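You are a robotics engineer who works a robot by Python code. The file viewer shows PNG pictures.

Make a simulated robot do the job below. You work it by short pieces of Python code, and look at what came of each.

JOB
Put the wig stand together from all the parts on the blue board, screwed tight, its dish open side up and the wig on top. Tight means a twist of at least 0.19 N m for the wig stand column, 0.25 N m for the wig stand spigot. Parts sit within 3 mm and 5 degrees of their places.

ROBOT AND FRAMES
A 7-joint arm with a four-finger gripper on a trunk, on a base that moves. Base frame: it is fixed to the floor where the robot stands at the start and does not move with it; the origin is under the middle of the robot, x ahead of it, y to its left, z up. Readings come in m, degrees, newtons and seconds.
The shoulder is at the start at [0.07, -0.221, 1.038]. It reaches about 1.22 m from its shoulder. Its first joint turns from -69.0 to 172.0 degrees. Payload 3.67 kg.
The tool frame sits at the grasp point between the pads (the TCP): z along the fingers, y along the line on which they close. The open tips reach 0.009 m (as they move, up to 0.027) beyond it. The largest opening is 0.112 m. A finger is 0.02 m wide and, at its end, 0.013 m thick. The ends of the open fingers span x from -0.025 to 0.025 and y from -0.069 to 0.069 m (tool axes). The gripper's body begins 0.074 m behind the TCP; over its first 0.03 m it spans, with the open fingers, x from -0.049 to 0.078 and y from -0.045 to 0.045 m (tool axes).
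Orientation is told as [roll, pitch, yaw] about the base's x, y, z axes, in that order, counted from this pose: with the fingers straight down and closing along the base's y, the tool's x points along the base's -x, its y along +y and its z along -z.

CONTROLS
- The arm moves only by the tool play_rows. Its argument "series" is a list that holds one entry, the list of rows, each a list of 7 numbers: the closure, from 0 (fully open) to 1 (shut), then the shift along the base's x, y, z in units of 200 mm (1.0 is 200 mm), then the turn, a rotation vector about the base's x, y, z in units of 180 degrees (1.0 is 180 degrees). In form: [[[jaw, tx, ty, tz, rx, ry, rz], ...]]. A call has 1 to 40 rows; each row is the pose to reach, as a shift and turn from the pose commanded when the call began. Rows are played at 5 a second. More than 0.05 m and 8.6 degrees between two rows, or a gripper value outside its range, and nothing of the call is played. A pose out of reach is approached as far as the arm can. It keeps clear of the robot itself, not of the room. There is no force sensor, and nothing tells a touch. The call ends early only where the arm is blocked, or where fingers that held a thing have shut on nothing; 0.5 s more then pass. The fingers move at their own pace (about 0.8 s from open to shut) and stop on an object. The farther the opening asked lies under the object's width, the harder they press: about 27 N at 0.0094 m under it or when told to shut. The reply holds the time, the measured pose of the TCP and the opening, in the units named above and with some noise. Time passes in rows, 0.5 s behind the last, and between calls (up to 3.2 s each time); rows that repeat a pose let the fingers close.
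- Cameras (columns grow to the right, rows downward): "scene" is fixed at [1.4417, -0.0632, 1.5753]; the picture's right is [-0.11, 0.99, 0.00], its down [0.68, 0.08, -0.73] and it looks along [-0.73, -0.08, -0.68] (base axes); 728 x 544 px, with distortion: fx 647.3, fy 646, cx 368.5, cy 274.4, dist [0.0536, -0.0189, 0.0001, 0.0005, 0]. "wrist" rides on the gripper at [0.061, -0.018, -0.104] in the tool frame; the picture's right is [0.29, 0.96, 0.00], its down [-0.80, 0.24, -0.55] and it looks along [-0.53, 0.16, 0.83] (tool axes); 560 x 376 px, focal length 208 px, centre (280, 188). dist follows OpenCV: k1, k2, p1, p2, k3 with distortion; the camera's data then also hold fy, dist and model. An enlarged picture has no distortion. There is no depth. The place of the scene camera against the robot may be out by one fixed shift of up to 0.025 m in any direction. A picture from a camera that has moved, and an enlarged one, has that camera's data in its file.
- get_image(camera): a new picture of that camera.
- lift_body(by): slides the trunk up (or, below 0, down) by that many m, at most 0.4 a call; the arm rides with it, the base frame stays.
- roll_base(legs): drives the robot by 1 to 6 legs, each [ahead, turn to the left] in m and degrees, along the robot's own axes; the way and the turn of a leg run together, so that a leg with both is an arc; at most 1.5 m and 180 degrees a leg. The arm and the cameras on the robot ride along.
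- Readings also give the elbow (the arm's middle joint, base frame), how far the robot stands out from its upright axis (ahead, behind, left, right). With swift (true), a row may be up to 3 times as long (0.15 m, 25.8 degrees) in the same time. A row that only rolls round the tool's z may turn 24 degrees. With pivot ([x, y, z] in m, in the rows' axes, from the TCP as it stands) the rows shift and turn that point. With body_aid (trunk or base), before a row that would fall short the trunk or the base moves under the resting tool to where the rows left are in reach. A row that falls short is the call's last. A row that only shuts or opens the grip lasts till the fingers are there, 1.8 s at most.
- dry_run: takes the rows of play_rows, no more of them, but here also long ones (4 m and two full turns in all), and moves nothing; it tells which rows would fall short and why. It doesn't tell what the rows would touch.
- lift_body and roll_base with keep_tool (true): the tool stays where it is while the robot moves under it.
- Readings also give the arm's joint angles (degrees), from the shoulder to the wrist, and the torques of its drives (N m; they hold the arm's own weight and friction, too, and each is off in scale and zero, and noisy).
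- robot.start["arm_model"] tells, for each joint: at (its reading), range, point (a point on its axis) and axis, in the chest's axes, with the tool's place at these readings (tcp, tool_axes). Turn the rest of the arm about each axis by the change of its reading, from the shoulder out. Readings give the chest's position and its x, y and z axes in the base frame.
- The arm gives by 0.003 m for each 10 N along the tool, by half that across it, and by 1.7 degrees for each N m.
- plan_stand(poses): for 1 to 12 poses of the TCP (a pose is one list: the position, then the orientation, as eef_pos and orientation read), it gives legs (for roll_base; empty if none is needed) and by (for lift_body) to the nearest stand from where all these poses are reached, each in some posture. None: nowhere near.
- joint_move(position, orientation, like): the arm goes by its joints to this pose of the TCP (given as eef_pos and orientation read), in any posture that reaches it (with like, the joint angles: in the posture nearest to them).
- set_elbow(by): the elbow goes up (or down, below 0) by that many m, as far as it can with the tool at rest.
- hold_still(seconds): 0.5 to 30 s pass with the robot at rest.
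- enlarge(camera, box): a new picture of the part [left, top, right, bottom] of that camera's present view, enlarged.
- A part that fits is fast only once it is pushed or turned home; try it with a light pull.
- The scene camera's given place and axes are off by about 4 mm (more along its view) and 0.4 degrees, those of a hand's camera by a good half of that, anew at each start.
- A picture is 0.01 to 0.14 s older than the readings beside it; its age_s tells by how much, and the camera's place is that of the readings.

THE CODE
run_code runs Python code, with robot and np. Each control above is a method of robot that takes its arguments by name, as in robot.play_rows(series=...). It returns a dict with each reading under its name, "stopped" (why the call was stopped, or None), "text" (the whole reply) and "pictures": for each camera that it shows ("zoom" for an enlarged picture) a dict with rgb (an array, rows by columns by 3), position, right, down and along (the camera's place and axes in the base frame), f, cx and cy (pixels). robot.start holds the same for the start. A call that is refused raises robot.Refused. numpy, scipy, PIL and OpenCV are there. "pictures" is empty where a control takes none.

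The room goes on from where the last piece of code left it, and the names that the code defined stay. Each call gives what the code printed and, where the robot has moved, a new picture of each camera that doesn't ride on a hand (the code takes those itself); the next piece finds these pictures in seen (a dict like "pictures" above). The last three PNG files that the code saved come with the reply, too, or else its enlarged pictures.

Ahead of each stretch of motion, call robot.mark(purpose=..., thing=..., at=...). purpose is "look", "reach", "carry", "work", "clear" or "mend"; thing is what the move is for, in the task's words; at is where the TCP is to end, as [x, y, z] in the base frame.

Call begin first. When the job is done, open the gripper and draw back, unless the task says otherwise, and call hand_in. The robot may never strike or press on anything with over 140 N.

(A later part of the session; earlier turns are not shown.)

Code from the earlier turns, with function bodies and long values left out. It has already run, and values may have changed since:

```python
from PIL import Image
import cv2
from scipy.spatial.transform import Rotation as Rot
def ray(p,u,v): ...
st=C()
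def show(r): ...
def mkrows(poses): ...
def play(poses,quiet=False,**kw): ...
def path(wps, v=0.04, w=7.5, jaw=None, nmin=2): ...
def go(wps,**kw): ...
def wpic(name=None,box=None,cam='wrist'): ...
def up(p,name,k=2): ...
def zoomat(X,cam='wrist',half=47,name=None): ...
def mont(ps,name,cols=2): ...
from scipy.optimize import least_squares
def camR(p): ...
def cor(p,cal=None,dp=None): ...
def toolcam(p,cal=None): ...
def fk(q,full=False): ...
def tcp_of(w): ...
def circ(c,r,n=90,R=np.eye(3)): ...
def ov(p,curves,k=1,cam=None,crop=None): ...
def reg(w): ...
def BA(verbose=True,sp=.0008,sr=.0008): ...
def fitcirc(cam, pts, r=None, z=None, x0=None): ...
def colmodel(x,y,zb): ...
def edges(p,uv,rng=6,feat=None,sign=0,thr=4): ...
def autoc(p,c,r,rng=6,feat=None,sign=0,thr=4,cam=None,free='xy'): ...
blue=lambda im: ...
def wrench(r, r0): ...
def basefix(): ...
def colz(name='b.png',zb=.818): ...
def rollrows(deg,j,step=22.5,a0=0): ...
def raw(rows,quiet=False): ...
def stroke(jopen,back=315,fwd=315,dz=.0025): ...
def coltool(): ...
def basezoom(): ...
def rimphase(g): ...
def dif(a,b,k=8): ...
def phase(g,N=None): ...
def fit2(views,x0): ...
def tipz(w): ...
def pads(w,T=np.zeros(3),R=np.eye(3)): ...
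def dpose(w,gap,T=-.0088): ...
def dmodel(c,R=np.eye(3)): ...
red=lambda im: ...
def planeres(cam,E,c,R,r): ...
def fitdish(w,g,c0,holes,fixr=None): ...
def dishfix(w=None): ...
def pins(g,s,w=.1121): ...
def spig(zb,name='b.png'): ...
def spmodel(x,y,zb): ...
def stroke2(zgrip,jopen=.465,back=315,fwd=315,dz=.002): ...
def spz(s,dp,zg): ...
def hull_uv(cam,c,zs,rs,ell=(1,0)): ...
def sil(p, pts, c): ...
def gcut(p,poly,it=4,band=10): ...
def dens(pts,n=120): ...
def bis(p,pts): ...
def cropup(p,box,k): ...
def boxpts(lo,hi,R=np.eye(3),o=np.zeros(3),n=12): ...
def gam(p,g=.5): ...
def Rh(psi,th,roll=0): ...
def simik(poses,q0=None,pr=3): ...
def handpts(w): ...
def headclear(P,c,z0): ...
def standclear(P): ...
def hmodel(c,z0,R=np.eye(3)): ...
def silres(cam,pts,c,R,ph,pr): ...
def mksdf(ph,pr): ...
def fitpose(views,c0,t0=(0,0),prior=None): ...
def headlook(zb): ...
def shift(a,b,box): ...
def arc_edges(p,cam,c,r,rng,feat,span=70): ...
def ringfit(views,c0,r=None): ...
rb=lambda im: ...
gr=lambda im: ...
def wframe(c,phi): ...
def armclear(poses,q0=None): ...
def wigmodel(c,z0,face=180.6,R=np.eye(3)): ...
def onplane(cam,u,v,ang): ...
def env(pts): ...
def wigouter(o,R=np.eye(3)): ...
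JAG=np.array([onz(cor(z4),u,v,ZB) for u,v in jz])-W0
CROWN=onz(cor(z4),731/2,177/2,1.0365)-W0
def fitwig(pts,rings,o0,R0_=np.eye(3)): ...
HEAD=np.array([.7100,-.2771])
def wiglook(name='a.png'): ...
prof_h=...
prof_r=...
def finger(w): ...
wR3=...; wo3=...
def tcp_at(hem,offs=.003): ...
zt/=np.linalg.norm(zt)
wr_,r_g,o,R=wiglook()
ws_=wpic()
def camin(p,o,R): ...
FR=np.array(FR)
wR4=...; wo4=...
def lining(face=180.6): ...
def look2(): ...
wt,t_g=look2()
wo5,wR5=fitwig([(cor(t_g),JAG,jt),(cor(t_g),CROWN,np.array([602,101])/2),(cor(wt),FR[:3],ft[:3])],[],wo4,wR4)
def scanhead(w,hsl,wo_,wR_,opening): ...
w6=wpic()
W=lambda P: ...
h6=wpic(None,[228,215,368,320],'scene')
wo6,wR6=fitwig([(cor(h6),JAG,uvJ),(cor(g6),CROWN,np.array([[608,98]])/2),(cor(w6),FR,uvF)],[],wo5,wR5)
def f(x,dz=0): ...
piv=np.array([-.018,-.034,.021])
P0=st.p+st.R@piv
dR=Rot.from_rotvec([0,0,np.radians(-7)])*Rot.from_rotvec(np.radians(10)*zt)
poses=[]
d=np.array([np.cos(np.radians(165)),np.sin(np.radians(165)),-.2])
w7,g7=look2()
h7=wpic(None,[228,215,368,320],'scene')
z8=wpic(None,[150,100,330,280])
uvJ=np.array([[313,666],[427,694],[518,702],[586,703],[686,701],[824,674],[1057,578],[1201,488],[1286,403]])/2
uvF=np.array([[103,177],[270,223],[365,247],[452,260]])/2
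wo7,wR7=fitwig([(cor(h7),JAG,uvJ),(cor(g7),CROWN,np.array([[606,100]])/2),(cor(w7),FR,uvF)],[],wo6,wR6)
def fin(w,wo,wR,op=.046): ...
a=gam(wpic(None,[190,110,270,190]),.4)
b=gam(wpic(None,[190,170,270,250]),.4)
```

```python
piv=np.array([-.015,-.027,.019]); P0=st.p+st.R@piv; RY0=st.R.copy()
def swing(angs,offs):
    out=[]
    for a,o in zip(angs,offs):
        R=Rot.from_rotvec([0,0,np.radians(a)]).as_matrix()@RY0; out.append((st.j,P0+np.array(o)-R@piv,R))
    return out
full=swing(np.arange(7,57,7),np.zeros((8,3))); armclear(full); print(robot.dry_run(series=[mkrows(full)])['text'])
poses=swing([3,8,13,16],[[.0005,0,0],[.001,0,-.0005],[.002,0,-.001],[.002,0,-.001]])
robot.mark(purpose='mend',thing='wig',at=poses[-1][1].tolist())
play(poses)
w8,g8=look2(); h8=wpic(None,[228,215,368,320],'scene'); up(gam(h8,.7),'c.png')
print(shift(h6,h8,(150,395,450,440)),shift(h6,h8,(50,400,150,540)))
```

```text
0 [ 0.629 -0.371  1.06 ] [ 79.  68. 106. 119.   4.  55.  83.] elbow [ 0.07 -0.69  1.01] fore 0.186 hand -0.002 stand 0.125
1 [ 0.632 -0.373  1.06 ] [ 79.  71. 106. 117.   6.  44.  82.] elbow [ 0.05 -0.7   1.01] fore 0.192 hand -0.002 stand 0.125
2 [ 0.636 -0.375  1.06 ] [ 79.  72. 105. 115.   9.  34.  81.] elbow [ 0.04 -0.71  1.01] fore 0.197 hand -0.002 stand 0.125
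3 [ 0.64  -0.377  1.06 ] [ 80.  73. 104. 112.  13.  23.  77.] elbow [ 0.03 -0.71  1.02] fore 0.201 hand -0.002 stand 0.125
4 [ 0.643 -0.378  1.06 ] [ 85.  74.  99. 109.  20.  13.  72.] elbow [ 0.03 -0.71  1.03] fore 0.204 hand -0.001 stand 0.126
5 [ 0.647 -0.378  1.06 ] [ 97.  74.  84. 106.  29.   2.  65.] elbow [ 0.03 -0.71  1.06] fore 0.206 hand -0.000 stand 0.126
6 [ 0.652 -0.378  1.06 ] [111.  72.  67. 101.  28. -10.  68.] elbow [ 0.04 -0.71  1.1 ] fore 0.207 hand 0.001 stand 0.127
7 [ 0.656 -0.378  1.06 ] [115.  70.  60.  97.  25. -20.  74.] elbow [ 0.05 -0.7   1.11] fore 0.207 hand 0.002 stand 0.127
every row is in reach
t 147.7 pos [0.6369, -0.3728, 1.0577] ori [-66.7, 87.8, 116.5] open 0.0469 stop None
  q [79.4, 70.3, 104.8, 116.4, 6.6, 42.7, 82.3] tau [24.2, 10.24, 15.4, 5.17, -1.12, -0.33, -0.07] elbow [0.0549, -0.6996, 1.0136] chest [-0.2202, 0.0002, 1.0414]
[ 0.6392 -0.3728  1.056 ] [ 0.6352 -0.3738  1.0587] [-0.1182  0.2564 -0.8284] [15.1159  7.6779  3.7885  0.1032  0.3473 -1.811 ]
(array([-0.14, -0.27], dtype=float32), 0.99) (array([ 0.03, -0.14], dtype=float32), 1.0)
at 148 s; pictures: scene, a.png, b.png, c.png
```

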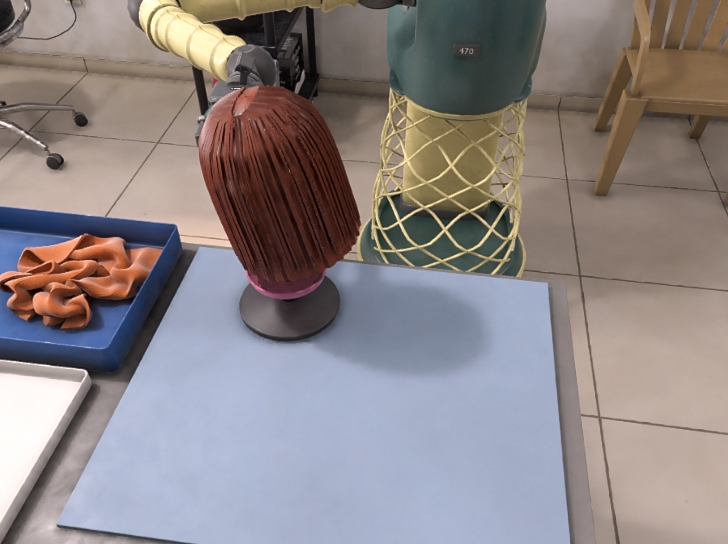

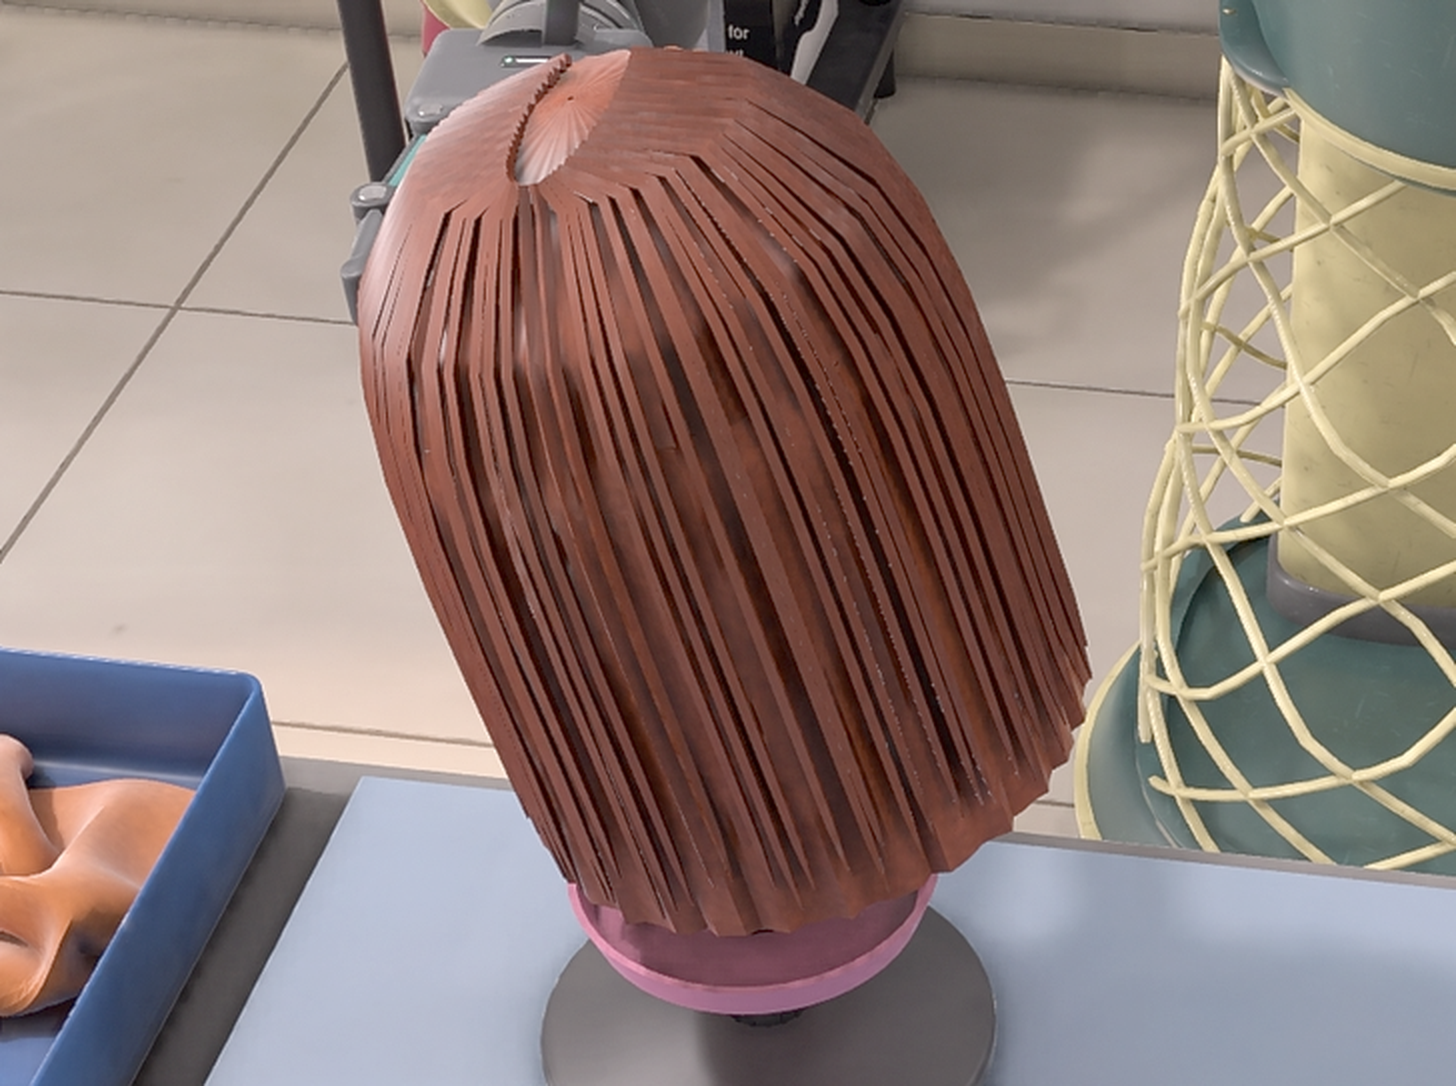

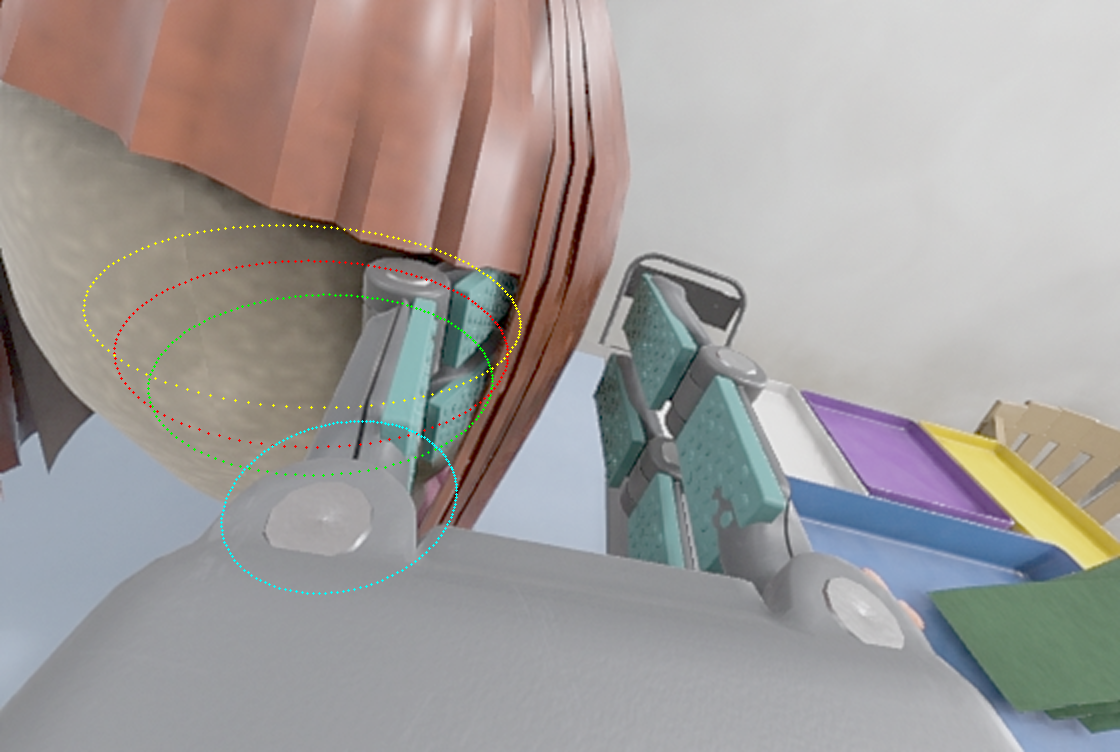

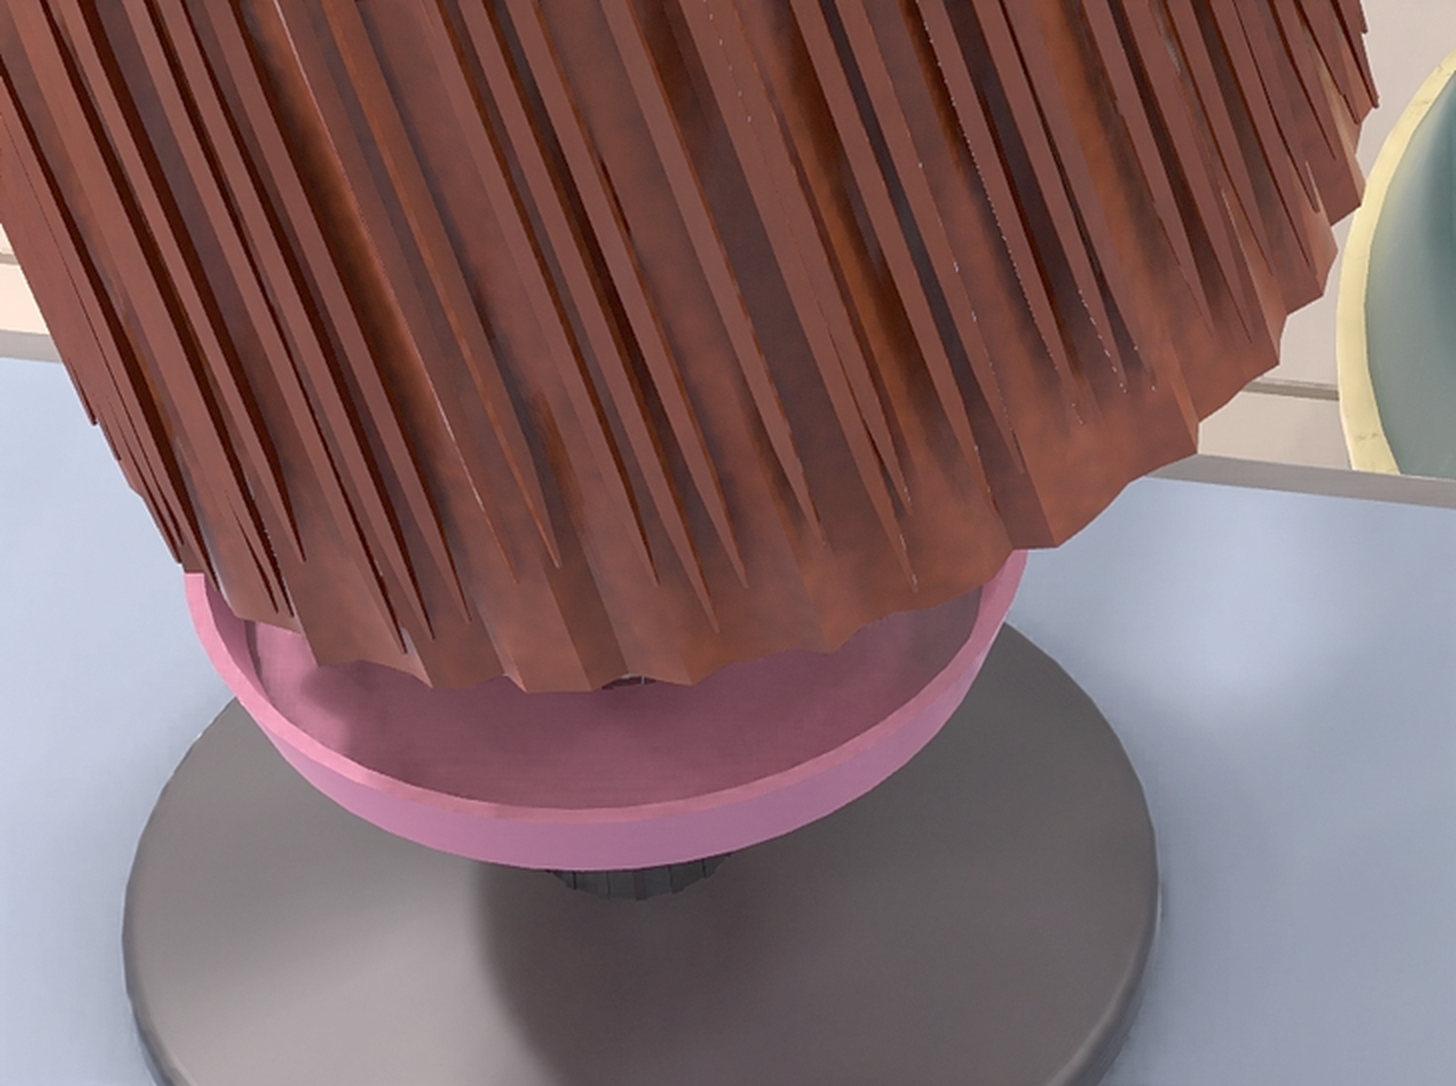

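```python
uvJ=np.array([[320,667],[432,687],[523,692],[590,691],[693,684],[835,652],[1057,546],[1197,453],[1278,364]])/2
uvF=np.array([[129,148],[269,207],[364,241],[455,262]])/2
wo8,wR8=fitwig([(cor(h8),JAG,uvJ),(cor(g8),CROWN,np.array([[571,98]])/2),(cor(w8),FR,uvF)],[],wo7,wR7)
fin(w8,wo8,wR8,.047)
import matplotlib; matplotlib.use('Agg')
```

```text
o [ 0.6916 -0.2567  0.9231] rpy [13.1914 -0.1374 -0.8363] axis [-0.0057 -0.2281  0.9736] res 1.6 6.88 sd [0.0011 0.0006 0.0006 0.0055 0.0055 0.0052]
[-0.026  -0.0235  0.0253] wig r,ang,h 0.0695 -113.1 0.1252 base [ 0.6627 -0.3472  1.0303]
[ 0.     -0.0235  0.0253] wig r,ang,h 0.0646 -114.5 0.1507 base [ 0.6632 -0.3479  1.0563]
[ 0.026  -0.0235  0.0253] wig r,ang,h 0.0597 -116.1 0.1762 base [ 0.6636 -0.3487  1.0823]
[-0.026  -0.0365  0.0203] wig r,ang,h 0.0614 -122.8 0.1228 base [ 0.657  -0.3345  1.0308]
[ 0.     -0.0365  0.0203] wig r,ang,h 0.0568 -125.2 0.1483 base [ 0.6575 -0.3352  1.0568]
[ 0.026  -0.0365  0.0203] wig r,ang,h 0.0523 -128.0 0.1738 base [ 0.6579 -0.336   1.0828]
wig axis at z=1.03 [ 0.691  -0.2818  1.03  ] tool in wig [  3.767    1.9227 -11.404 ]
Traceback (most recent call last):
  File "code90", line 6, in <module>
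    import matplotlib; matplotlib.use('Agg')
    ^^^^^^^^^^^^^^^^^
ModuleNotFoundError: No module named 'matplotlib'
at 148 s; pictures: none, as the robot has not moved
```

```python
def plotstates(states,name='a.png'):
    k=9000; ims=[]
    for xx in(-.025,.025):
        im=np.full((900,700,3),255,np.uint8); P=lambda p:(int((p[0]+.115)*k*.7),int(-(p[1]-.02)*k*.7))
        for r in(.07,.075,.08,.085,.09,.10): cv2.circle(im,P((0,0)),int(r*k*.7),(200,200,200),1)
        for a in(-90,-105,-120,-135,-150,-165): cv2.line(im,P((0,0)),P(.12*np.array([np.cos(np.radians(a)),np.sin(np.radians(a))])),(200,200,200),1)
        for (w,wo,wR,op),c in zip(states,[(255,0,0),(0,160,0),(0,0,255),(200,0,200),(0,0,0),(255,128,0),(0,200,200)]):
            T,Rt=tcp_of(w); F=finger(op)[::9].copy(); F[:,0]=xx; F=np.vstack([[xx,-op/2,tipz(op)-.040],F[:8],F[:7:-1]]); L=(T+F@Rt.T-wo)@wR
            cv2.polylines(im,[np.array([P(p) for p in L],np.int32)],False,c,1,cv2.LINE_AA); print(xx,'h of pad base, tip, knuckle',L[[0,1,12],2])
        ims.append(im)
    Image.fromarray(np.hstack(ims)).save(name)
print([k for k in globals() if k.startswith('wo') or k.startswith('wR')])
plotstates([(wt,wo5,wR5,.0452),(w6,wo6,wR6,.0463),(w7,wo7,wR7,.0456),(w8,wo8,wR8,.0469),(ws_,wo4,wR4,.0208),(wr_,wo3,wR3,.0085)])
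up(gam(wpic(None,[170,110,300,270]),.4),'b.png')
```

```text
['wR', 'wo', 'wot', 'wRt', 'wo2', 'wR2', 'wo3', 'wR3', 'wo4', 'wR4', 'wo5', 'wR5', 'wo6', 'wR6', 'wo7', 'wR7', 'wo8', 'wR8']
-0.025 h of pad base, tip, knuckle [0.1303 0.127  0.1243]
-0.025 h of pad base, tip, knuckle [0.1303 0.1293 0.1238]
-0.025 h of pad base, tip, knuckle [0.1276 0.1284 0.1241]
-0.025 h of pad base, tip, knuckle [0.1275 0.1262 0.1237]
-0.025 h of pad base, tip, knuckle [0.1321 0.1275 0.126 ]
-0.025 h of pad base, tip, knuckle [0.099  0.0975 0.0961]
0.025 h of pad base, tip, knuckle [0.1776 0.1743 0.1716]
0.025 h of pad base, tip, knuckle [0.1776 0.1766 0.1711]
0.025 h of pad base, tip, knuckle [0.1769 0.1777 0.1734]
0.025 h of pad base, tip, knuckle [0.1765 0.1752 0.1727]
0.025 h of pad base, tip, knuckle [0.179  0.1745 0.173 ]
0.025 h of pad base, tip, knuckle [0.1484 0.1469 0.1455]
at 148 s; pictures: a.png, b.png
```

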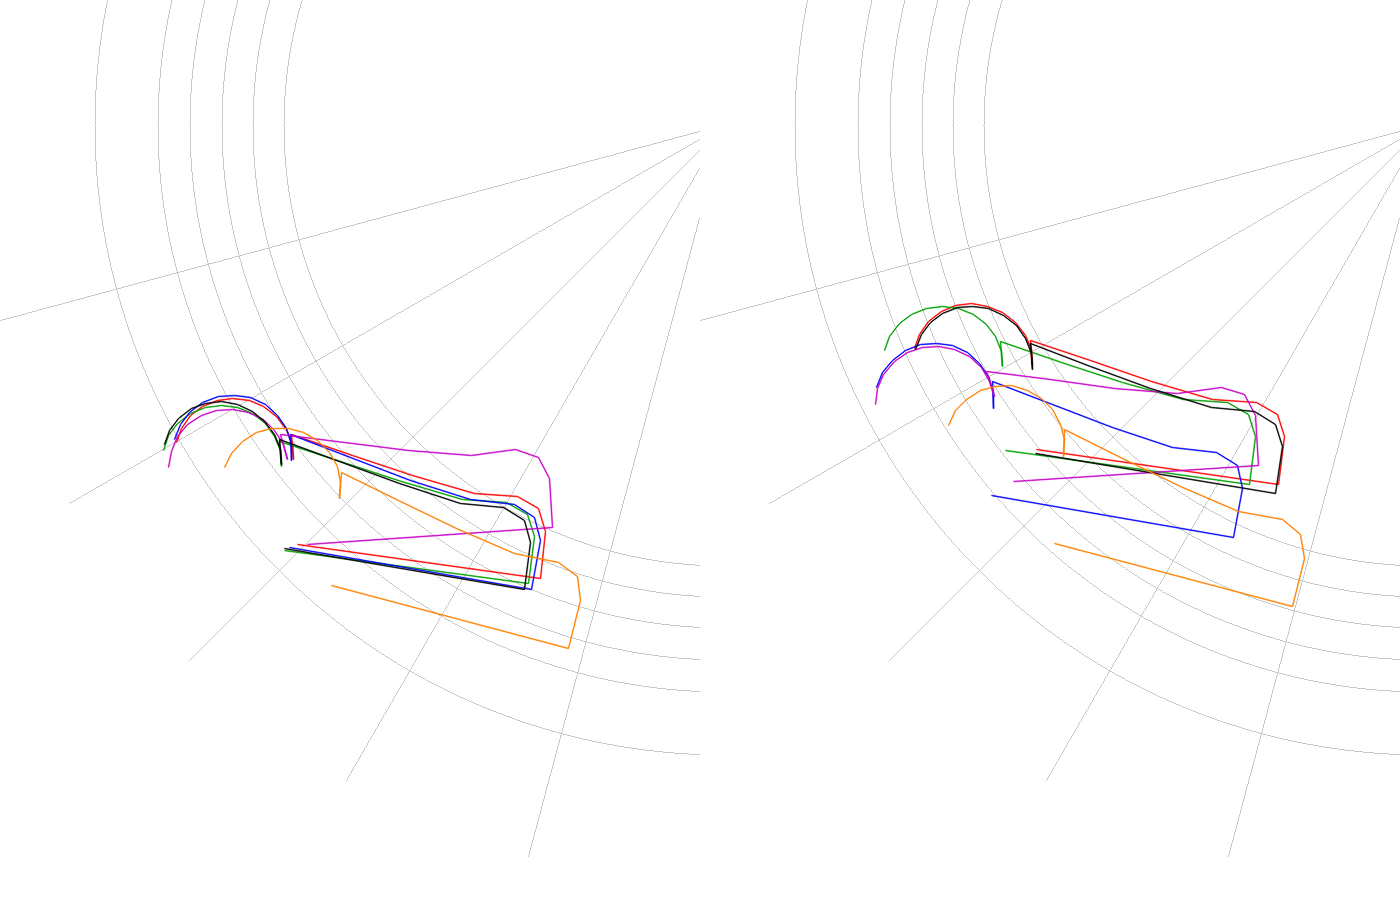

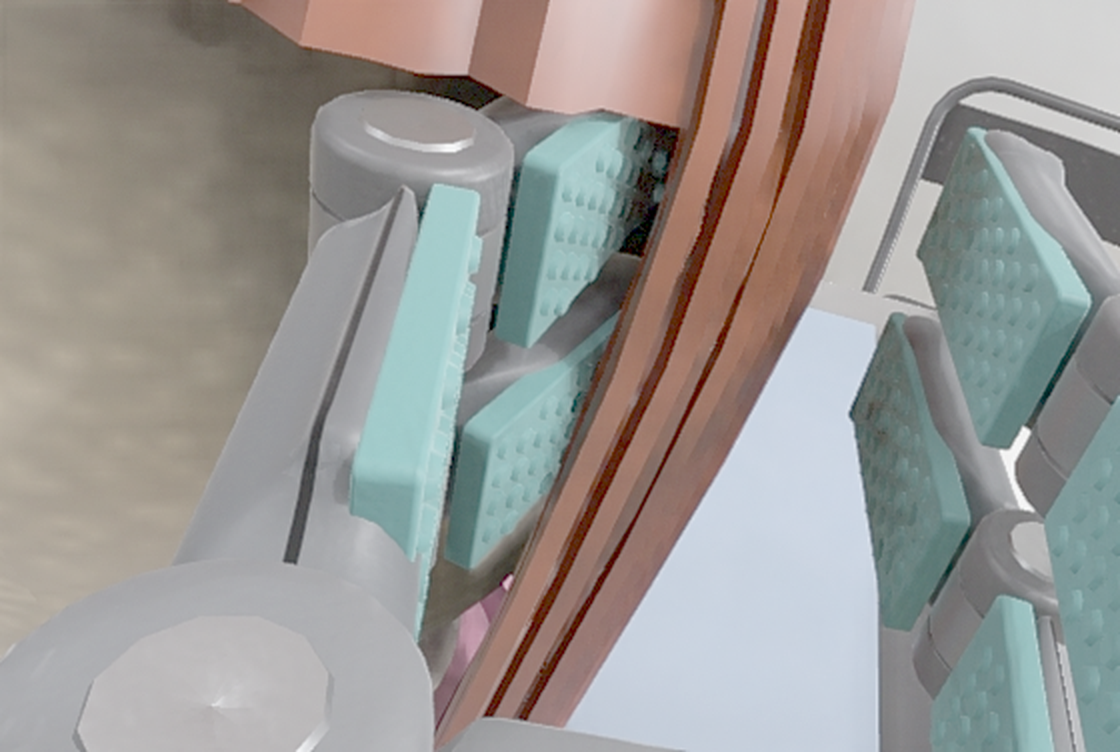

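```python
za=wpic(None,[0,40,190,270]); up(gam(za,.5),'a.png')
zb=wpic(None,[195,195,265,270]); up(gam(zb,.45),'b.png')
zc=wpic(None,[200,125,275,215]); up(gam(zc,.35),'c.png')
```

```text
at 148 s; pictures: a.png, b.png, c.png
```

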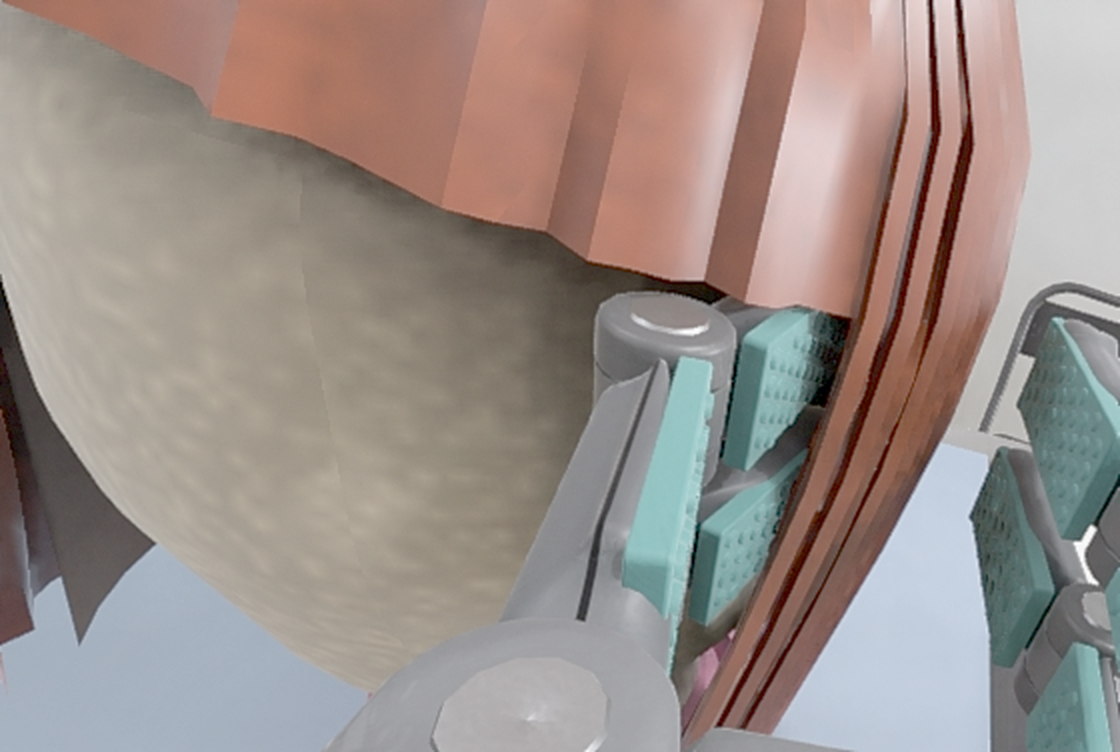

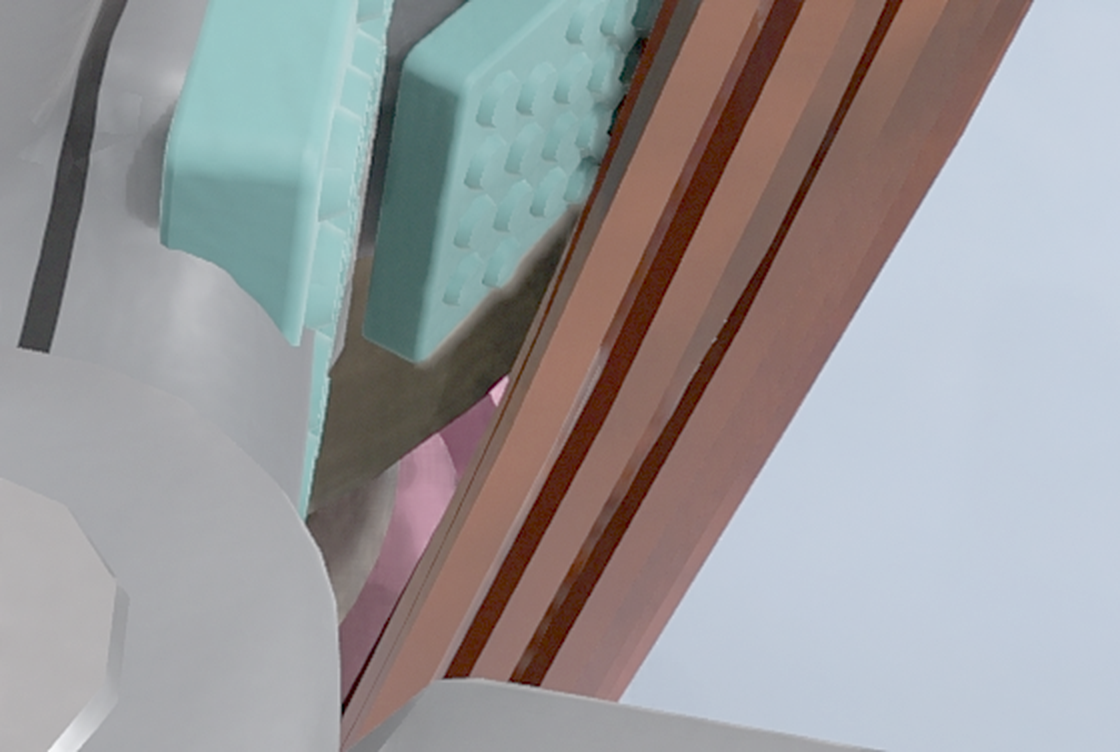

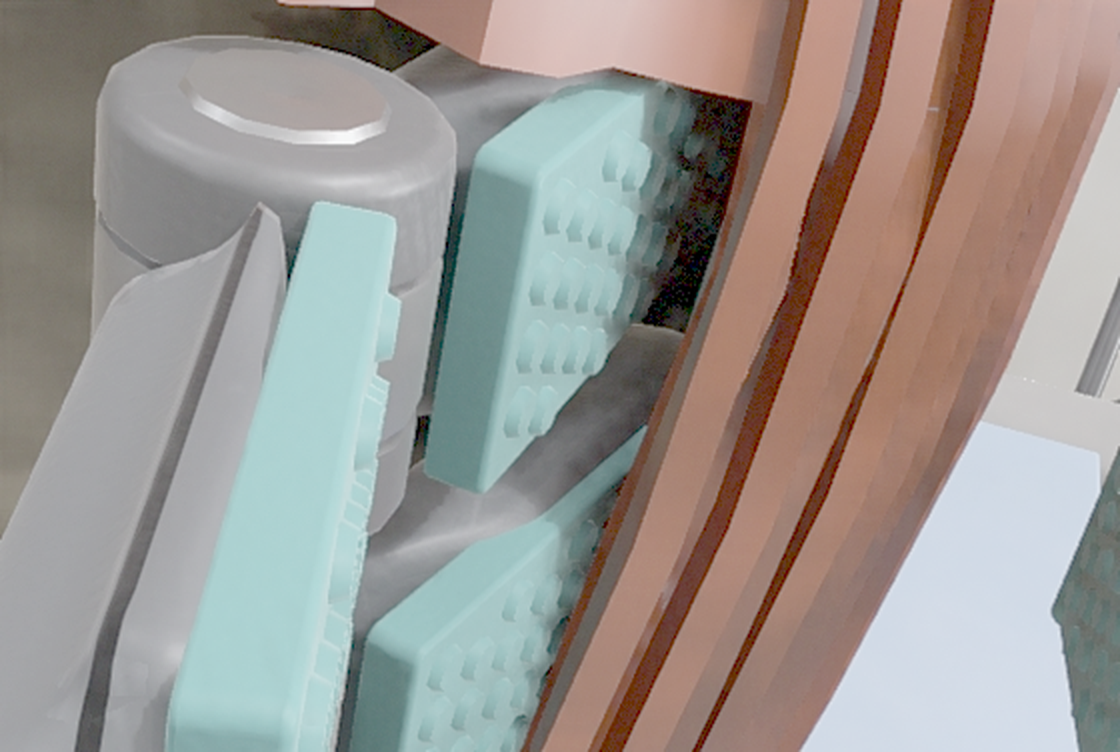

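```python
sa=np.array([[2,280],[18,337],[40,395],[70,448],[110,502],[155,545],[215,592],[270,637],[330,675],[365,692]])/2
sb=np.array([[400,461],[440,432],[470,408],[503,376]])/2
nb=np.array([[399,470],[396,505],[387,540],[368,580],[342,618]])/2
def fithead(sils,x0=(0,-.1,0.003)):
    def f(x):
        R=Rot.from_rotvec([x[0],x[1],0]).as_matrix(); c=np.r_[HEAD,.882+x[2]]-R[:,2]*[1,1,0]*.012+np.r_[x[3:5],0]
        return np.concatenate([silres(cor(p),s,c,R,prof_h,prof_r) for p,s in sils]+[x[3:5]*700])
    s=least_squares(f,np.r_[x0,0,0],x_scale=[.01,.01,.001,.001,.001],diff_step=None,jac='3-point'); x=s.x
    R=Rot.from_rotvec([x[0],x[1],0]).as_matrix(); c=np.r_[HEAD,.882+x[2]]-R[:,2]*[1,1,0]*.012+np.r_[x[3:5],0]
    print('tilt',np.degrees(x[:2]),'dz',x[2:],'res',s.fun.round(1),'sd',np.sqrt(np.diag(np.linalg.inv(s.jac.T@s.jac))),'centre',c+R[:,2]*.148); return c,R
hc8,hR8=fithead([(za,sa),(zb,sb),(zb,nb)])
print('head centre in wig',(hc8+hR8[:,2]*.148-wo8)@wR8)
def onx(p,uv,xx):
    T,Rt=tcp_of(p if p['f']<210 else w8); out=[]
    for u,v in uv:
        o,d=ray(cor(p),u/2,v/2); o=(o-T)@Rt; d=d@Rt; out.append(o+d*(xx-o[0])/d[0])
    out=np.array(out); print(out.round(4),'dir',np.degrees(np.arctan2(*(out[-1]-out[0])[1:])).round(1)); return out
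onx(zb,[[418,362],[580,208]],-.025); onx(zc,[[418,655],[630,470]],-.005); onx(zc,[[482,491],[625,340]],.005); onx(zc,[[535,178],[625,110]],.025);
onx(za,[[1003,668],[972,520]],-.025); onx(za,[[1075,537],[1020,393]],.005);
```

```text
tilt [ 0.1711 -5.9555] dz [-0.0009  0.0004 -0.0006] res [-0.6  0.1  0.4  0.5  0.4 -0.3 -1.1 -0.3  0.3  0.5 -0.2 -0.   0.1  0.1
 -0.   0.3  0.3 -0.  -0.5  0.3 -0.5] sd [0.008  0.009  0.0021 0.0013 0.0005] centre [ 0.6963 -0.2781  1.0283]
head centre in wig [0.0052 0.0032 0.1073]
[[-0.025  -0.0266 -0.0241]
 [-0.025  -0.0207 -0.0098]] dir 22.4
[[-0.005  -0.0266 -0.0248]
 [-0.005  -0.0176 -0.0003]] dir 20.1
[[ 0.005  -0.0251 -0.0216]
 [ 0.005  -0.0199 -0.0005]] dir 13.6
[[ 0.025  -0.0252 -0.0232]
 [ 0.025  -0.0223 -0.0115]] dir 13.5
[[-0.025   0.0256 -0.0201]
 [-0.025   0.0229  0.0236]] dir -3.5
[[ 0.005   0.0267 -0.0183]
 [ 0.005   0.0244  0.0325]] dir -2.7
at 148 s; pictures: none, as the robot has not moved
```

```python
tgt=st.p+np.array([.013,.012,.014])
robot.mark(purpose='mend',thing='wig',at=tgt.tolist())
go([(tgt,None)],v=.007)
w9,g9=look2(); h9=wpic(None,[228,215,368,320],'scene'); za9=wpic(None,[0,40,190,270]); zb9=wpic(None,[195,195,265,270])
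up(gam(za9,.5),'b.png'); up(gam(zb9,.45),'c.png')
print(shift(h6,h9,(150,395,450,440)),shift(h6,h9,(50,400,150,540)))
```

```text
t 149.2 pos [0.6482, -0.3626, 1.0696] ori [-62.2, 88.0, 121.7] open 0.0465 stop None
  q [81.1, 68.6, 104.5, 115.0, 8.7, 42.7, 80.4] tau [26.31, 7.19, 17.41, 4.57, -1.39, -0.45, 0.17] elbow [0.0686, -0.6951, 1.0173] chest [-0.2205, 0.0, 1.0415]
[ 0.6495 -0.3632  1.0701] [ 0.6482 -0.3618  1.0727] [-0.2408  0.2641 -0.3813] [ 8.7232  4.0022  0.9282 -0.1342  0.3629 -1.0632]
(array([ 0.15, -0.03], dtype=float32), 0.99) (array([ 0.04, -0.17], dtype=float32), 1.0)
at 149 s; pictures: scene, a.png, b.png, c.png
```

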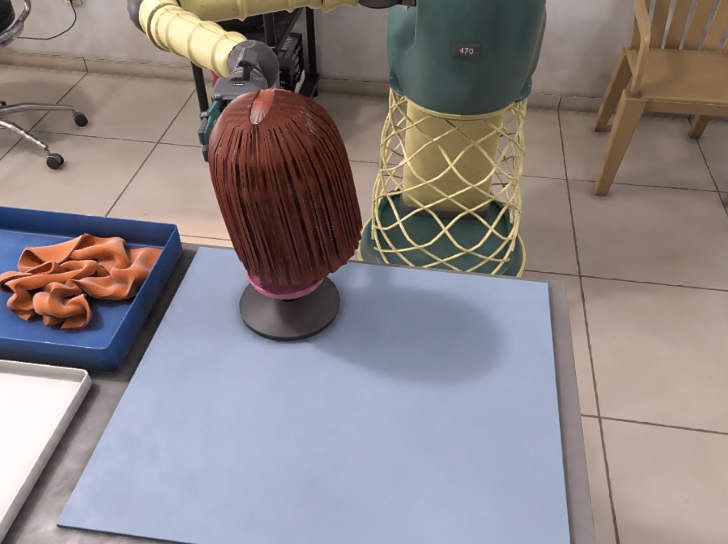

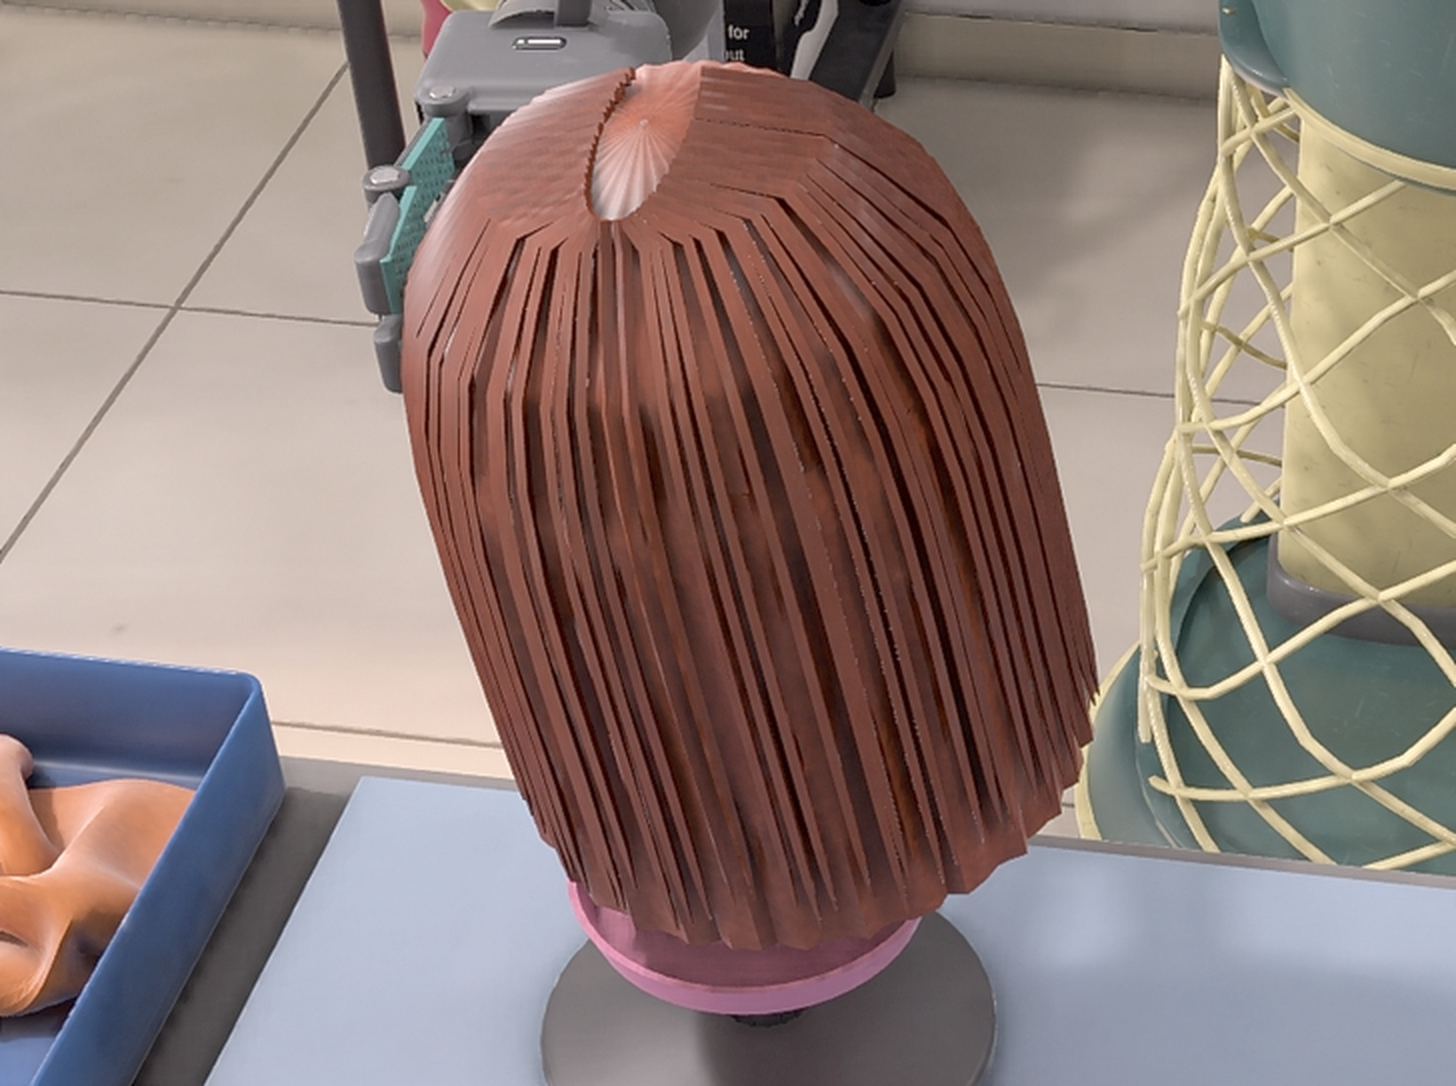

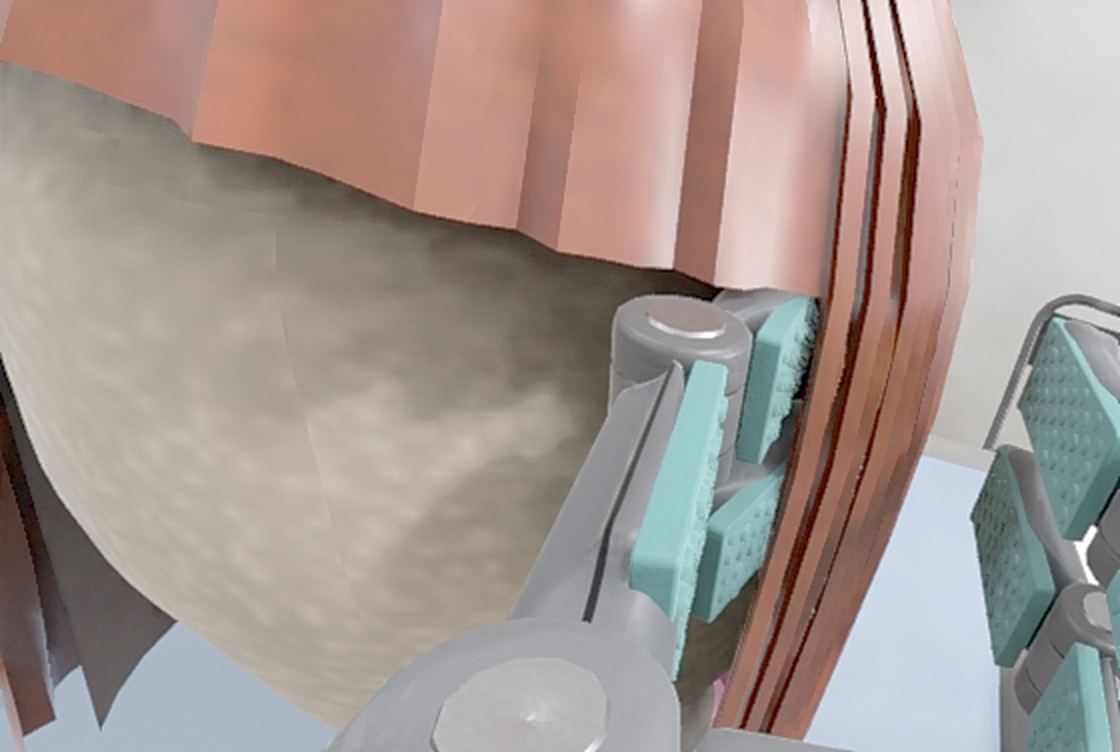

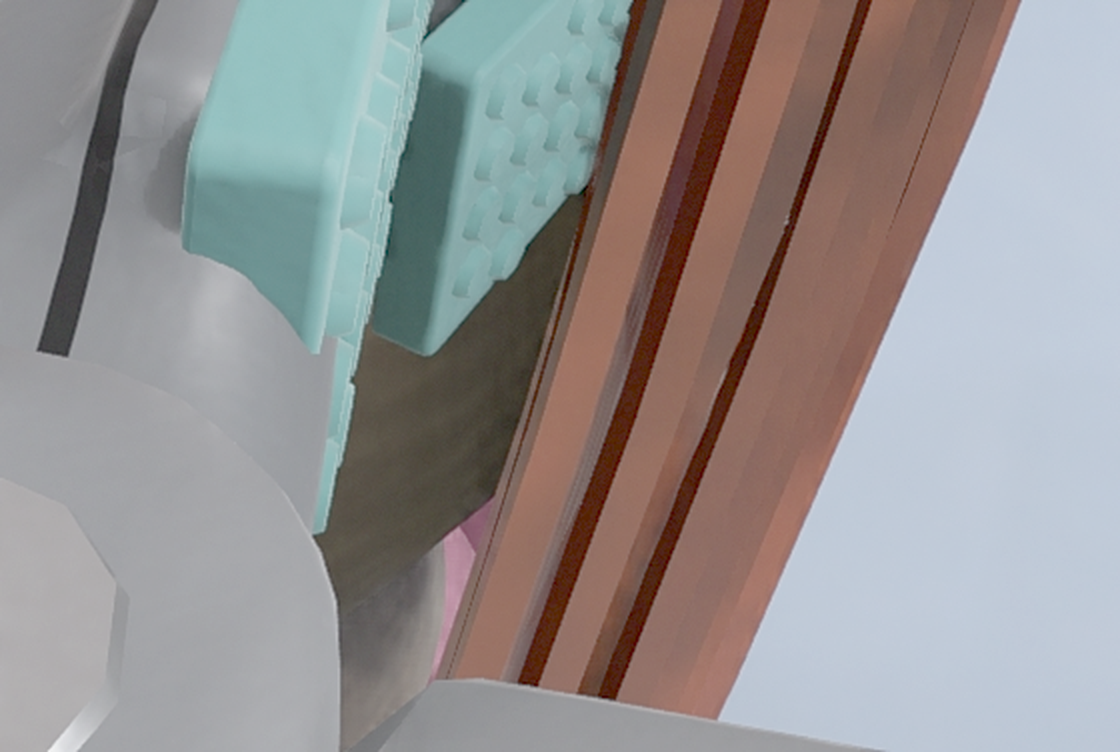

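```python
def track(pa,pb,uv,h=14,s=40):
    A=pa['rgb'].astype(np.float32)**.6; B=pb['rgb'].astype(np.float32)**.6; out=[]
    for u,v in uv:
        t=cv2.getRectSubPix(A,(2*h+1,2*h+1),(float(u),float(v))); b=cv2.getRectSubPix(B,(2*(h+s)+1,2*(h+s)+1),(float(u),float(v)))
        m=cv2.matchTemplate(b,t,cv2.TM_CCOEFF_NORMED); _,c,_,l=cv2.minMaxLoc(m); out.append([u+l[0]-s,v+l[1]-s,c])
    return np.array(out)
tr=track(h8,h9,uvJ,h=30,s=30); print((tr*[2,2,1]).round(2).tolist())
uvF9=np.array([[193,140],[414,209],[557,250],[715,286]])/2
wo9,wR9=fitwig([(cor(h9),JAG,tr[:,:2]),(cor(g9),CROWN,np.array([[642,124]])/2),(cor(za9),FR,uvF9)],[],wo8,wR8)
fin(w9,wo9,wR9,.0465)
sa=np.array([[2,352],[20,415],[48,480],[90,537],[130,582],[176,621],[240,668],[300,711],[333,729]])/2
sb=np.array([[445,535],[470,517],[496,496]])/2
nb=np.array([[441,545],[445,590],[442,630],[433,670]])/2
hc9,hR9=fithead([(za9,sa),(zb9,sb),(zb9,nb)])
print('head centre in wig',(hc9+hR9[:,2]*.148-wo9)@wR9)
def gap(wo,wR,hc,hR):
    for h,r in((.11,.0865),(.127,.0862),(.147,.0845)):
        P=np.array([[r*np.cos(a),r*np.sin(a),h] for a in np.radians([-120,-110,30,60])]); print(h,headclear((wo+P@wR.T-hc)@hR,np.zeros(2),0))
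gap(wo8,wR8,hc8,hR8); gap(wo9,wR9,hc9,hR9)
up(gam(h9,.7),'a.png')
```

```text
[[344.0, 683.0, 0.93], [464.0, 711.0, 0.85], [557.0, 722.0, 0.83], [626.0, 723.0, 0.79], [727.0, 720.0, 0.73], [875.0, 692.0, 0.58], [1093.0, 596.0, 0.95], [1229.0, 503.0, 0.86], [1308.0, 408.0, 0.85]]
o [ 0.6902 -0.2562  0.9229] rpy [7.235  4.2067 1.2876] axis [ 0.0756 -0.1243  0.9894] res 1.82 7.75 sd [0.0009 0.0005 0.0005 0.0046 0.0054 0.0052]
[-0.026  -0.0232  0.0254] wig r,ang,h 0.071 -113.2 0.129 base [ 0.6729 -0.3376  1.0444]
[ 0.     -0.0232  0.0254] wig r,ang,h 0.0693 -115.2 0.1548 base [ 0.6733 -0.3383  1.0704]
[ 0.026  -0.0232  0.0254] wig r,ang,h 0.0677 -117.2 0.1806 base [ 0.6738 -0.339   1.0964]
[-0.026  -0.0362  0.0204] wig r,ang,h 0.0624 -122.6 0.1274 base [ 0.667  -0.325   1.0448]
[ 0.     -0.0362  0.0204] wig r,ang,h 0.0611 -125.0 0.1532 base [ 0.6675 -0.3257  1.0708]
[ 0.026  -0.0362  0.0204] wig r,ang,h 0.0599 -127.6 0.1791 base [ 0.6679 -0.3264  1.0968]
wig axis at z=1.03 [ 0.6984 -0.2696  1.03  ] tool in wig [ 2.8286 -2.9779 -5.7867]
tilt [-5.1755 -2.8651] dz [-0.0005  0.0001 -0.0006] res [-0.6  0.3  0.8  0.2  0.  -0.5 -0.9 -0.   0.4 -0.5  0.1  0.5 -0.4  0.1
  0.2  0.3  0.1 -0.4] sd [0.013  0.0129 0.0026 0.0014 0.0005] centre [ 0.7034 -0.2655  1.0287]
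head centre in wig [0.0051 0.0039 0.1068]
0.11 [ 0.0102  0.0094 -0.0013 -0.001 ]
0.127 [ 0.012   0.0115 -0.0003 -0.0013]
0.147 [ 0.0152  0.0151  0.0013 -0.0015]
0.11 [ 0.0108  0.0102 -0.0016 -0.0015]
0.127 [ 0.0126  0.0122 -0.0004 -0.0017]
0.147 [ 0.0157  0.0157  0.0017 -0.0014]
at 149 s; pictures: a.png
```

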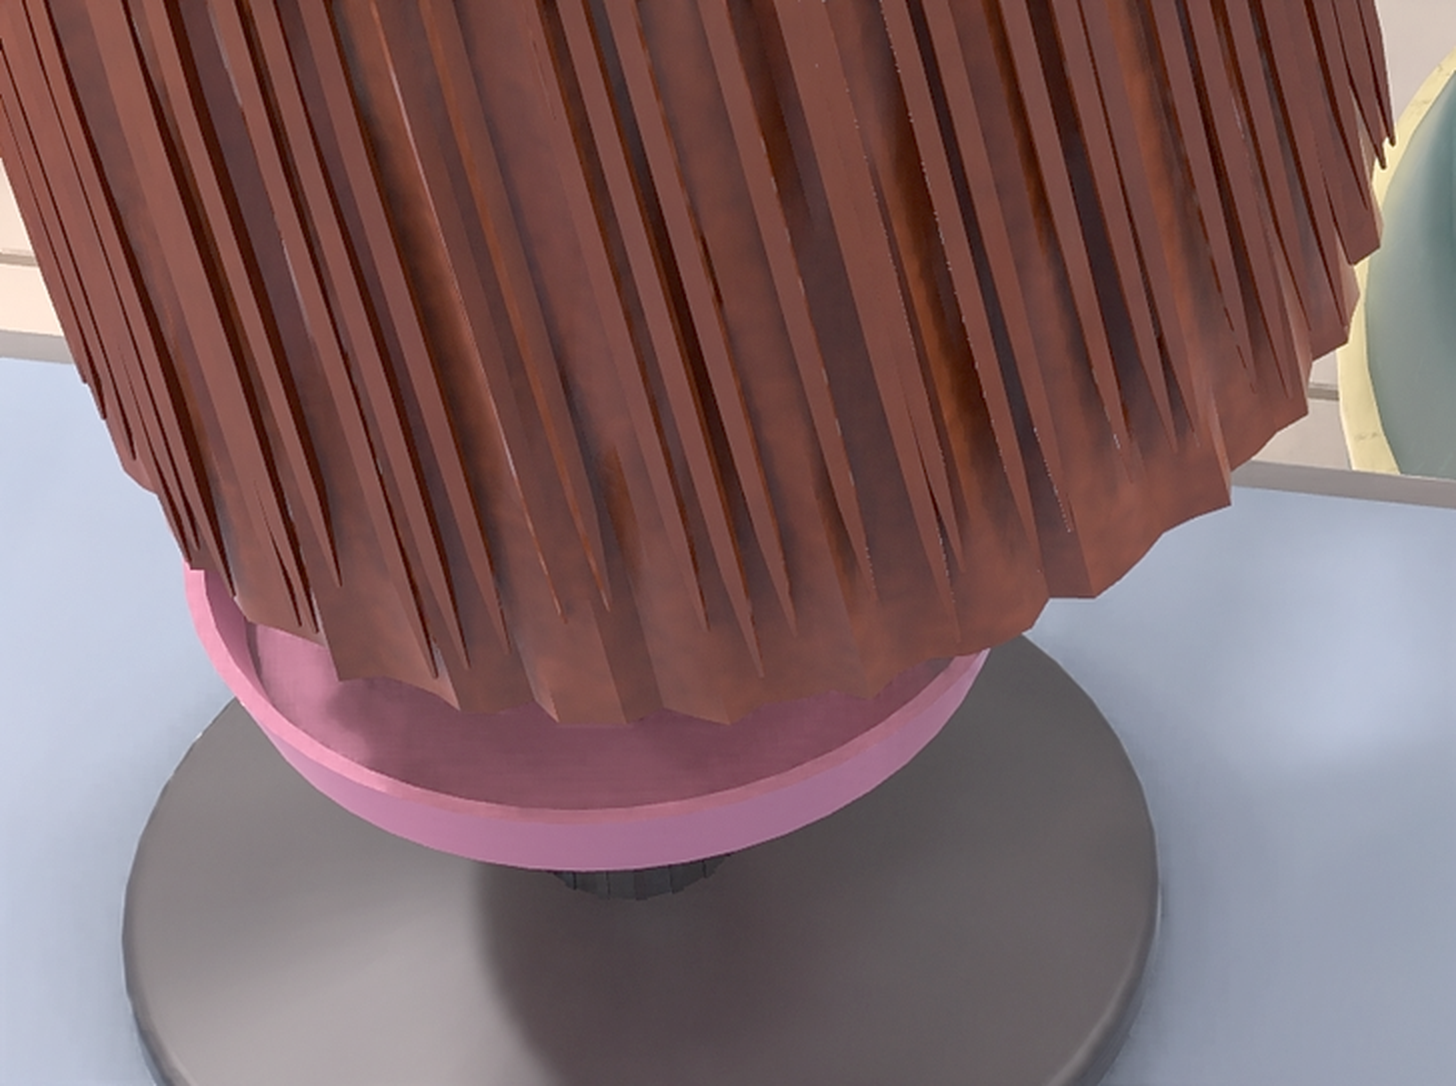

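```python
tgt=st.p+np.array([.002,0,.011])
robot.mark(purpose='mend',thing='wig',at=tgt.tolist())
go([(tgt,None)],v=.005)
def look3():
    w,g=look2(); h=wpic(None,[228,215,368,320],'scene'); za=wpic(None,[0,40,190,270]); zb=wpic(None,[195,195,265,270])
    up(gam(za,.5),'b.png'); up(gam(zb,.45),'c.png')
    print(shift(h6,h,(150,395,450,440)),shift(h6,h,(50,400,150,540))); return w,g,h,za,zb
w10,g10,h10,za10,zb10=look3()
```

```text
t 150.2 pos [0.6506, -0.3632, 1.0814] ori [-60.8, 88.1, 123.1] open 0.0465 stop None
  q [82.3, 68.4, 104.3, 114.8, 10.2, 42.7, 79.2] tau [27.07, 6.08, 16.74, 3.8, -1.22, -0.43, 0.14] elbow [0.0722, -0.694, 1.0205] chest [-0.2207, 0.0001, 1.0415]
[ 0.6498 -0.3611  1.0796] [ 0.6502 -0.3618  1.0837] [-0.2468  0.3304 -0.1302] [ 5.0389  2.9306  0.266  -0.067  -0.0789 -0.9184]
(array([ 0.11, -0.1 ], dtype=float32), 0.99) (array([ 0.03, -0.21], dtype=float32), 1.0)
at 150 s; pictures: scene, a.png, b.png, c.png
```

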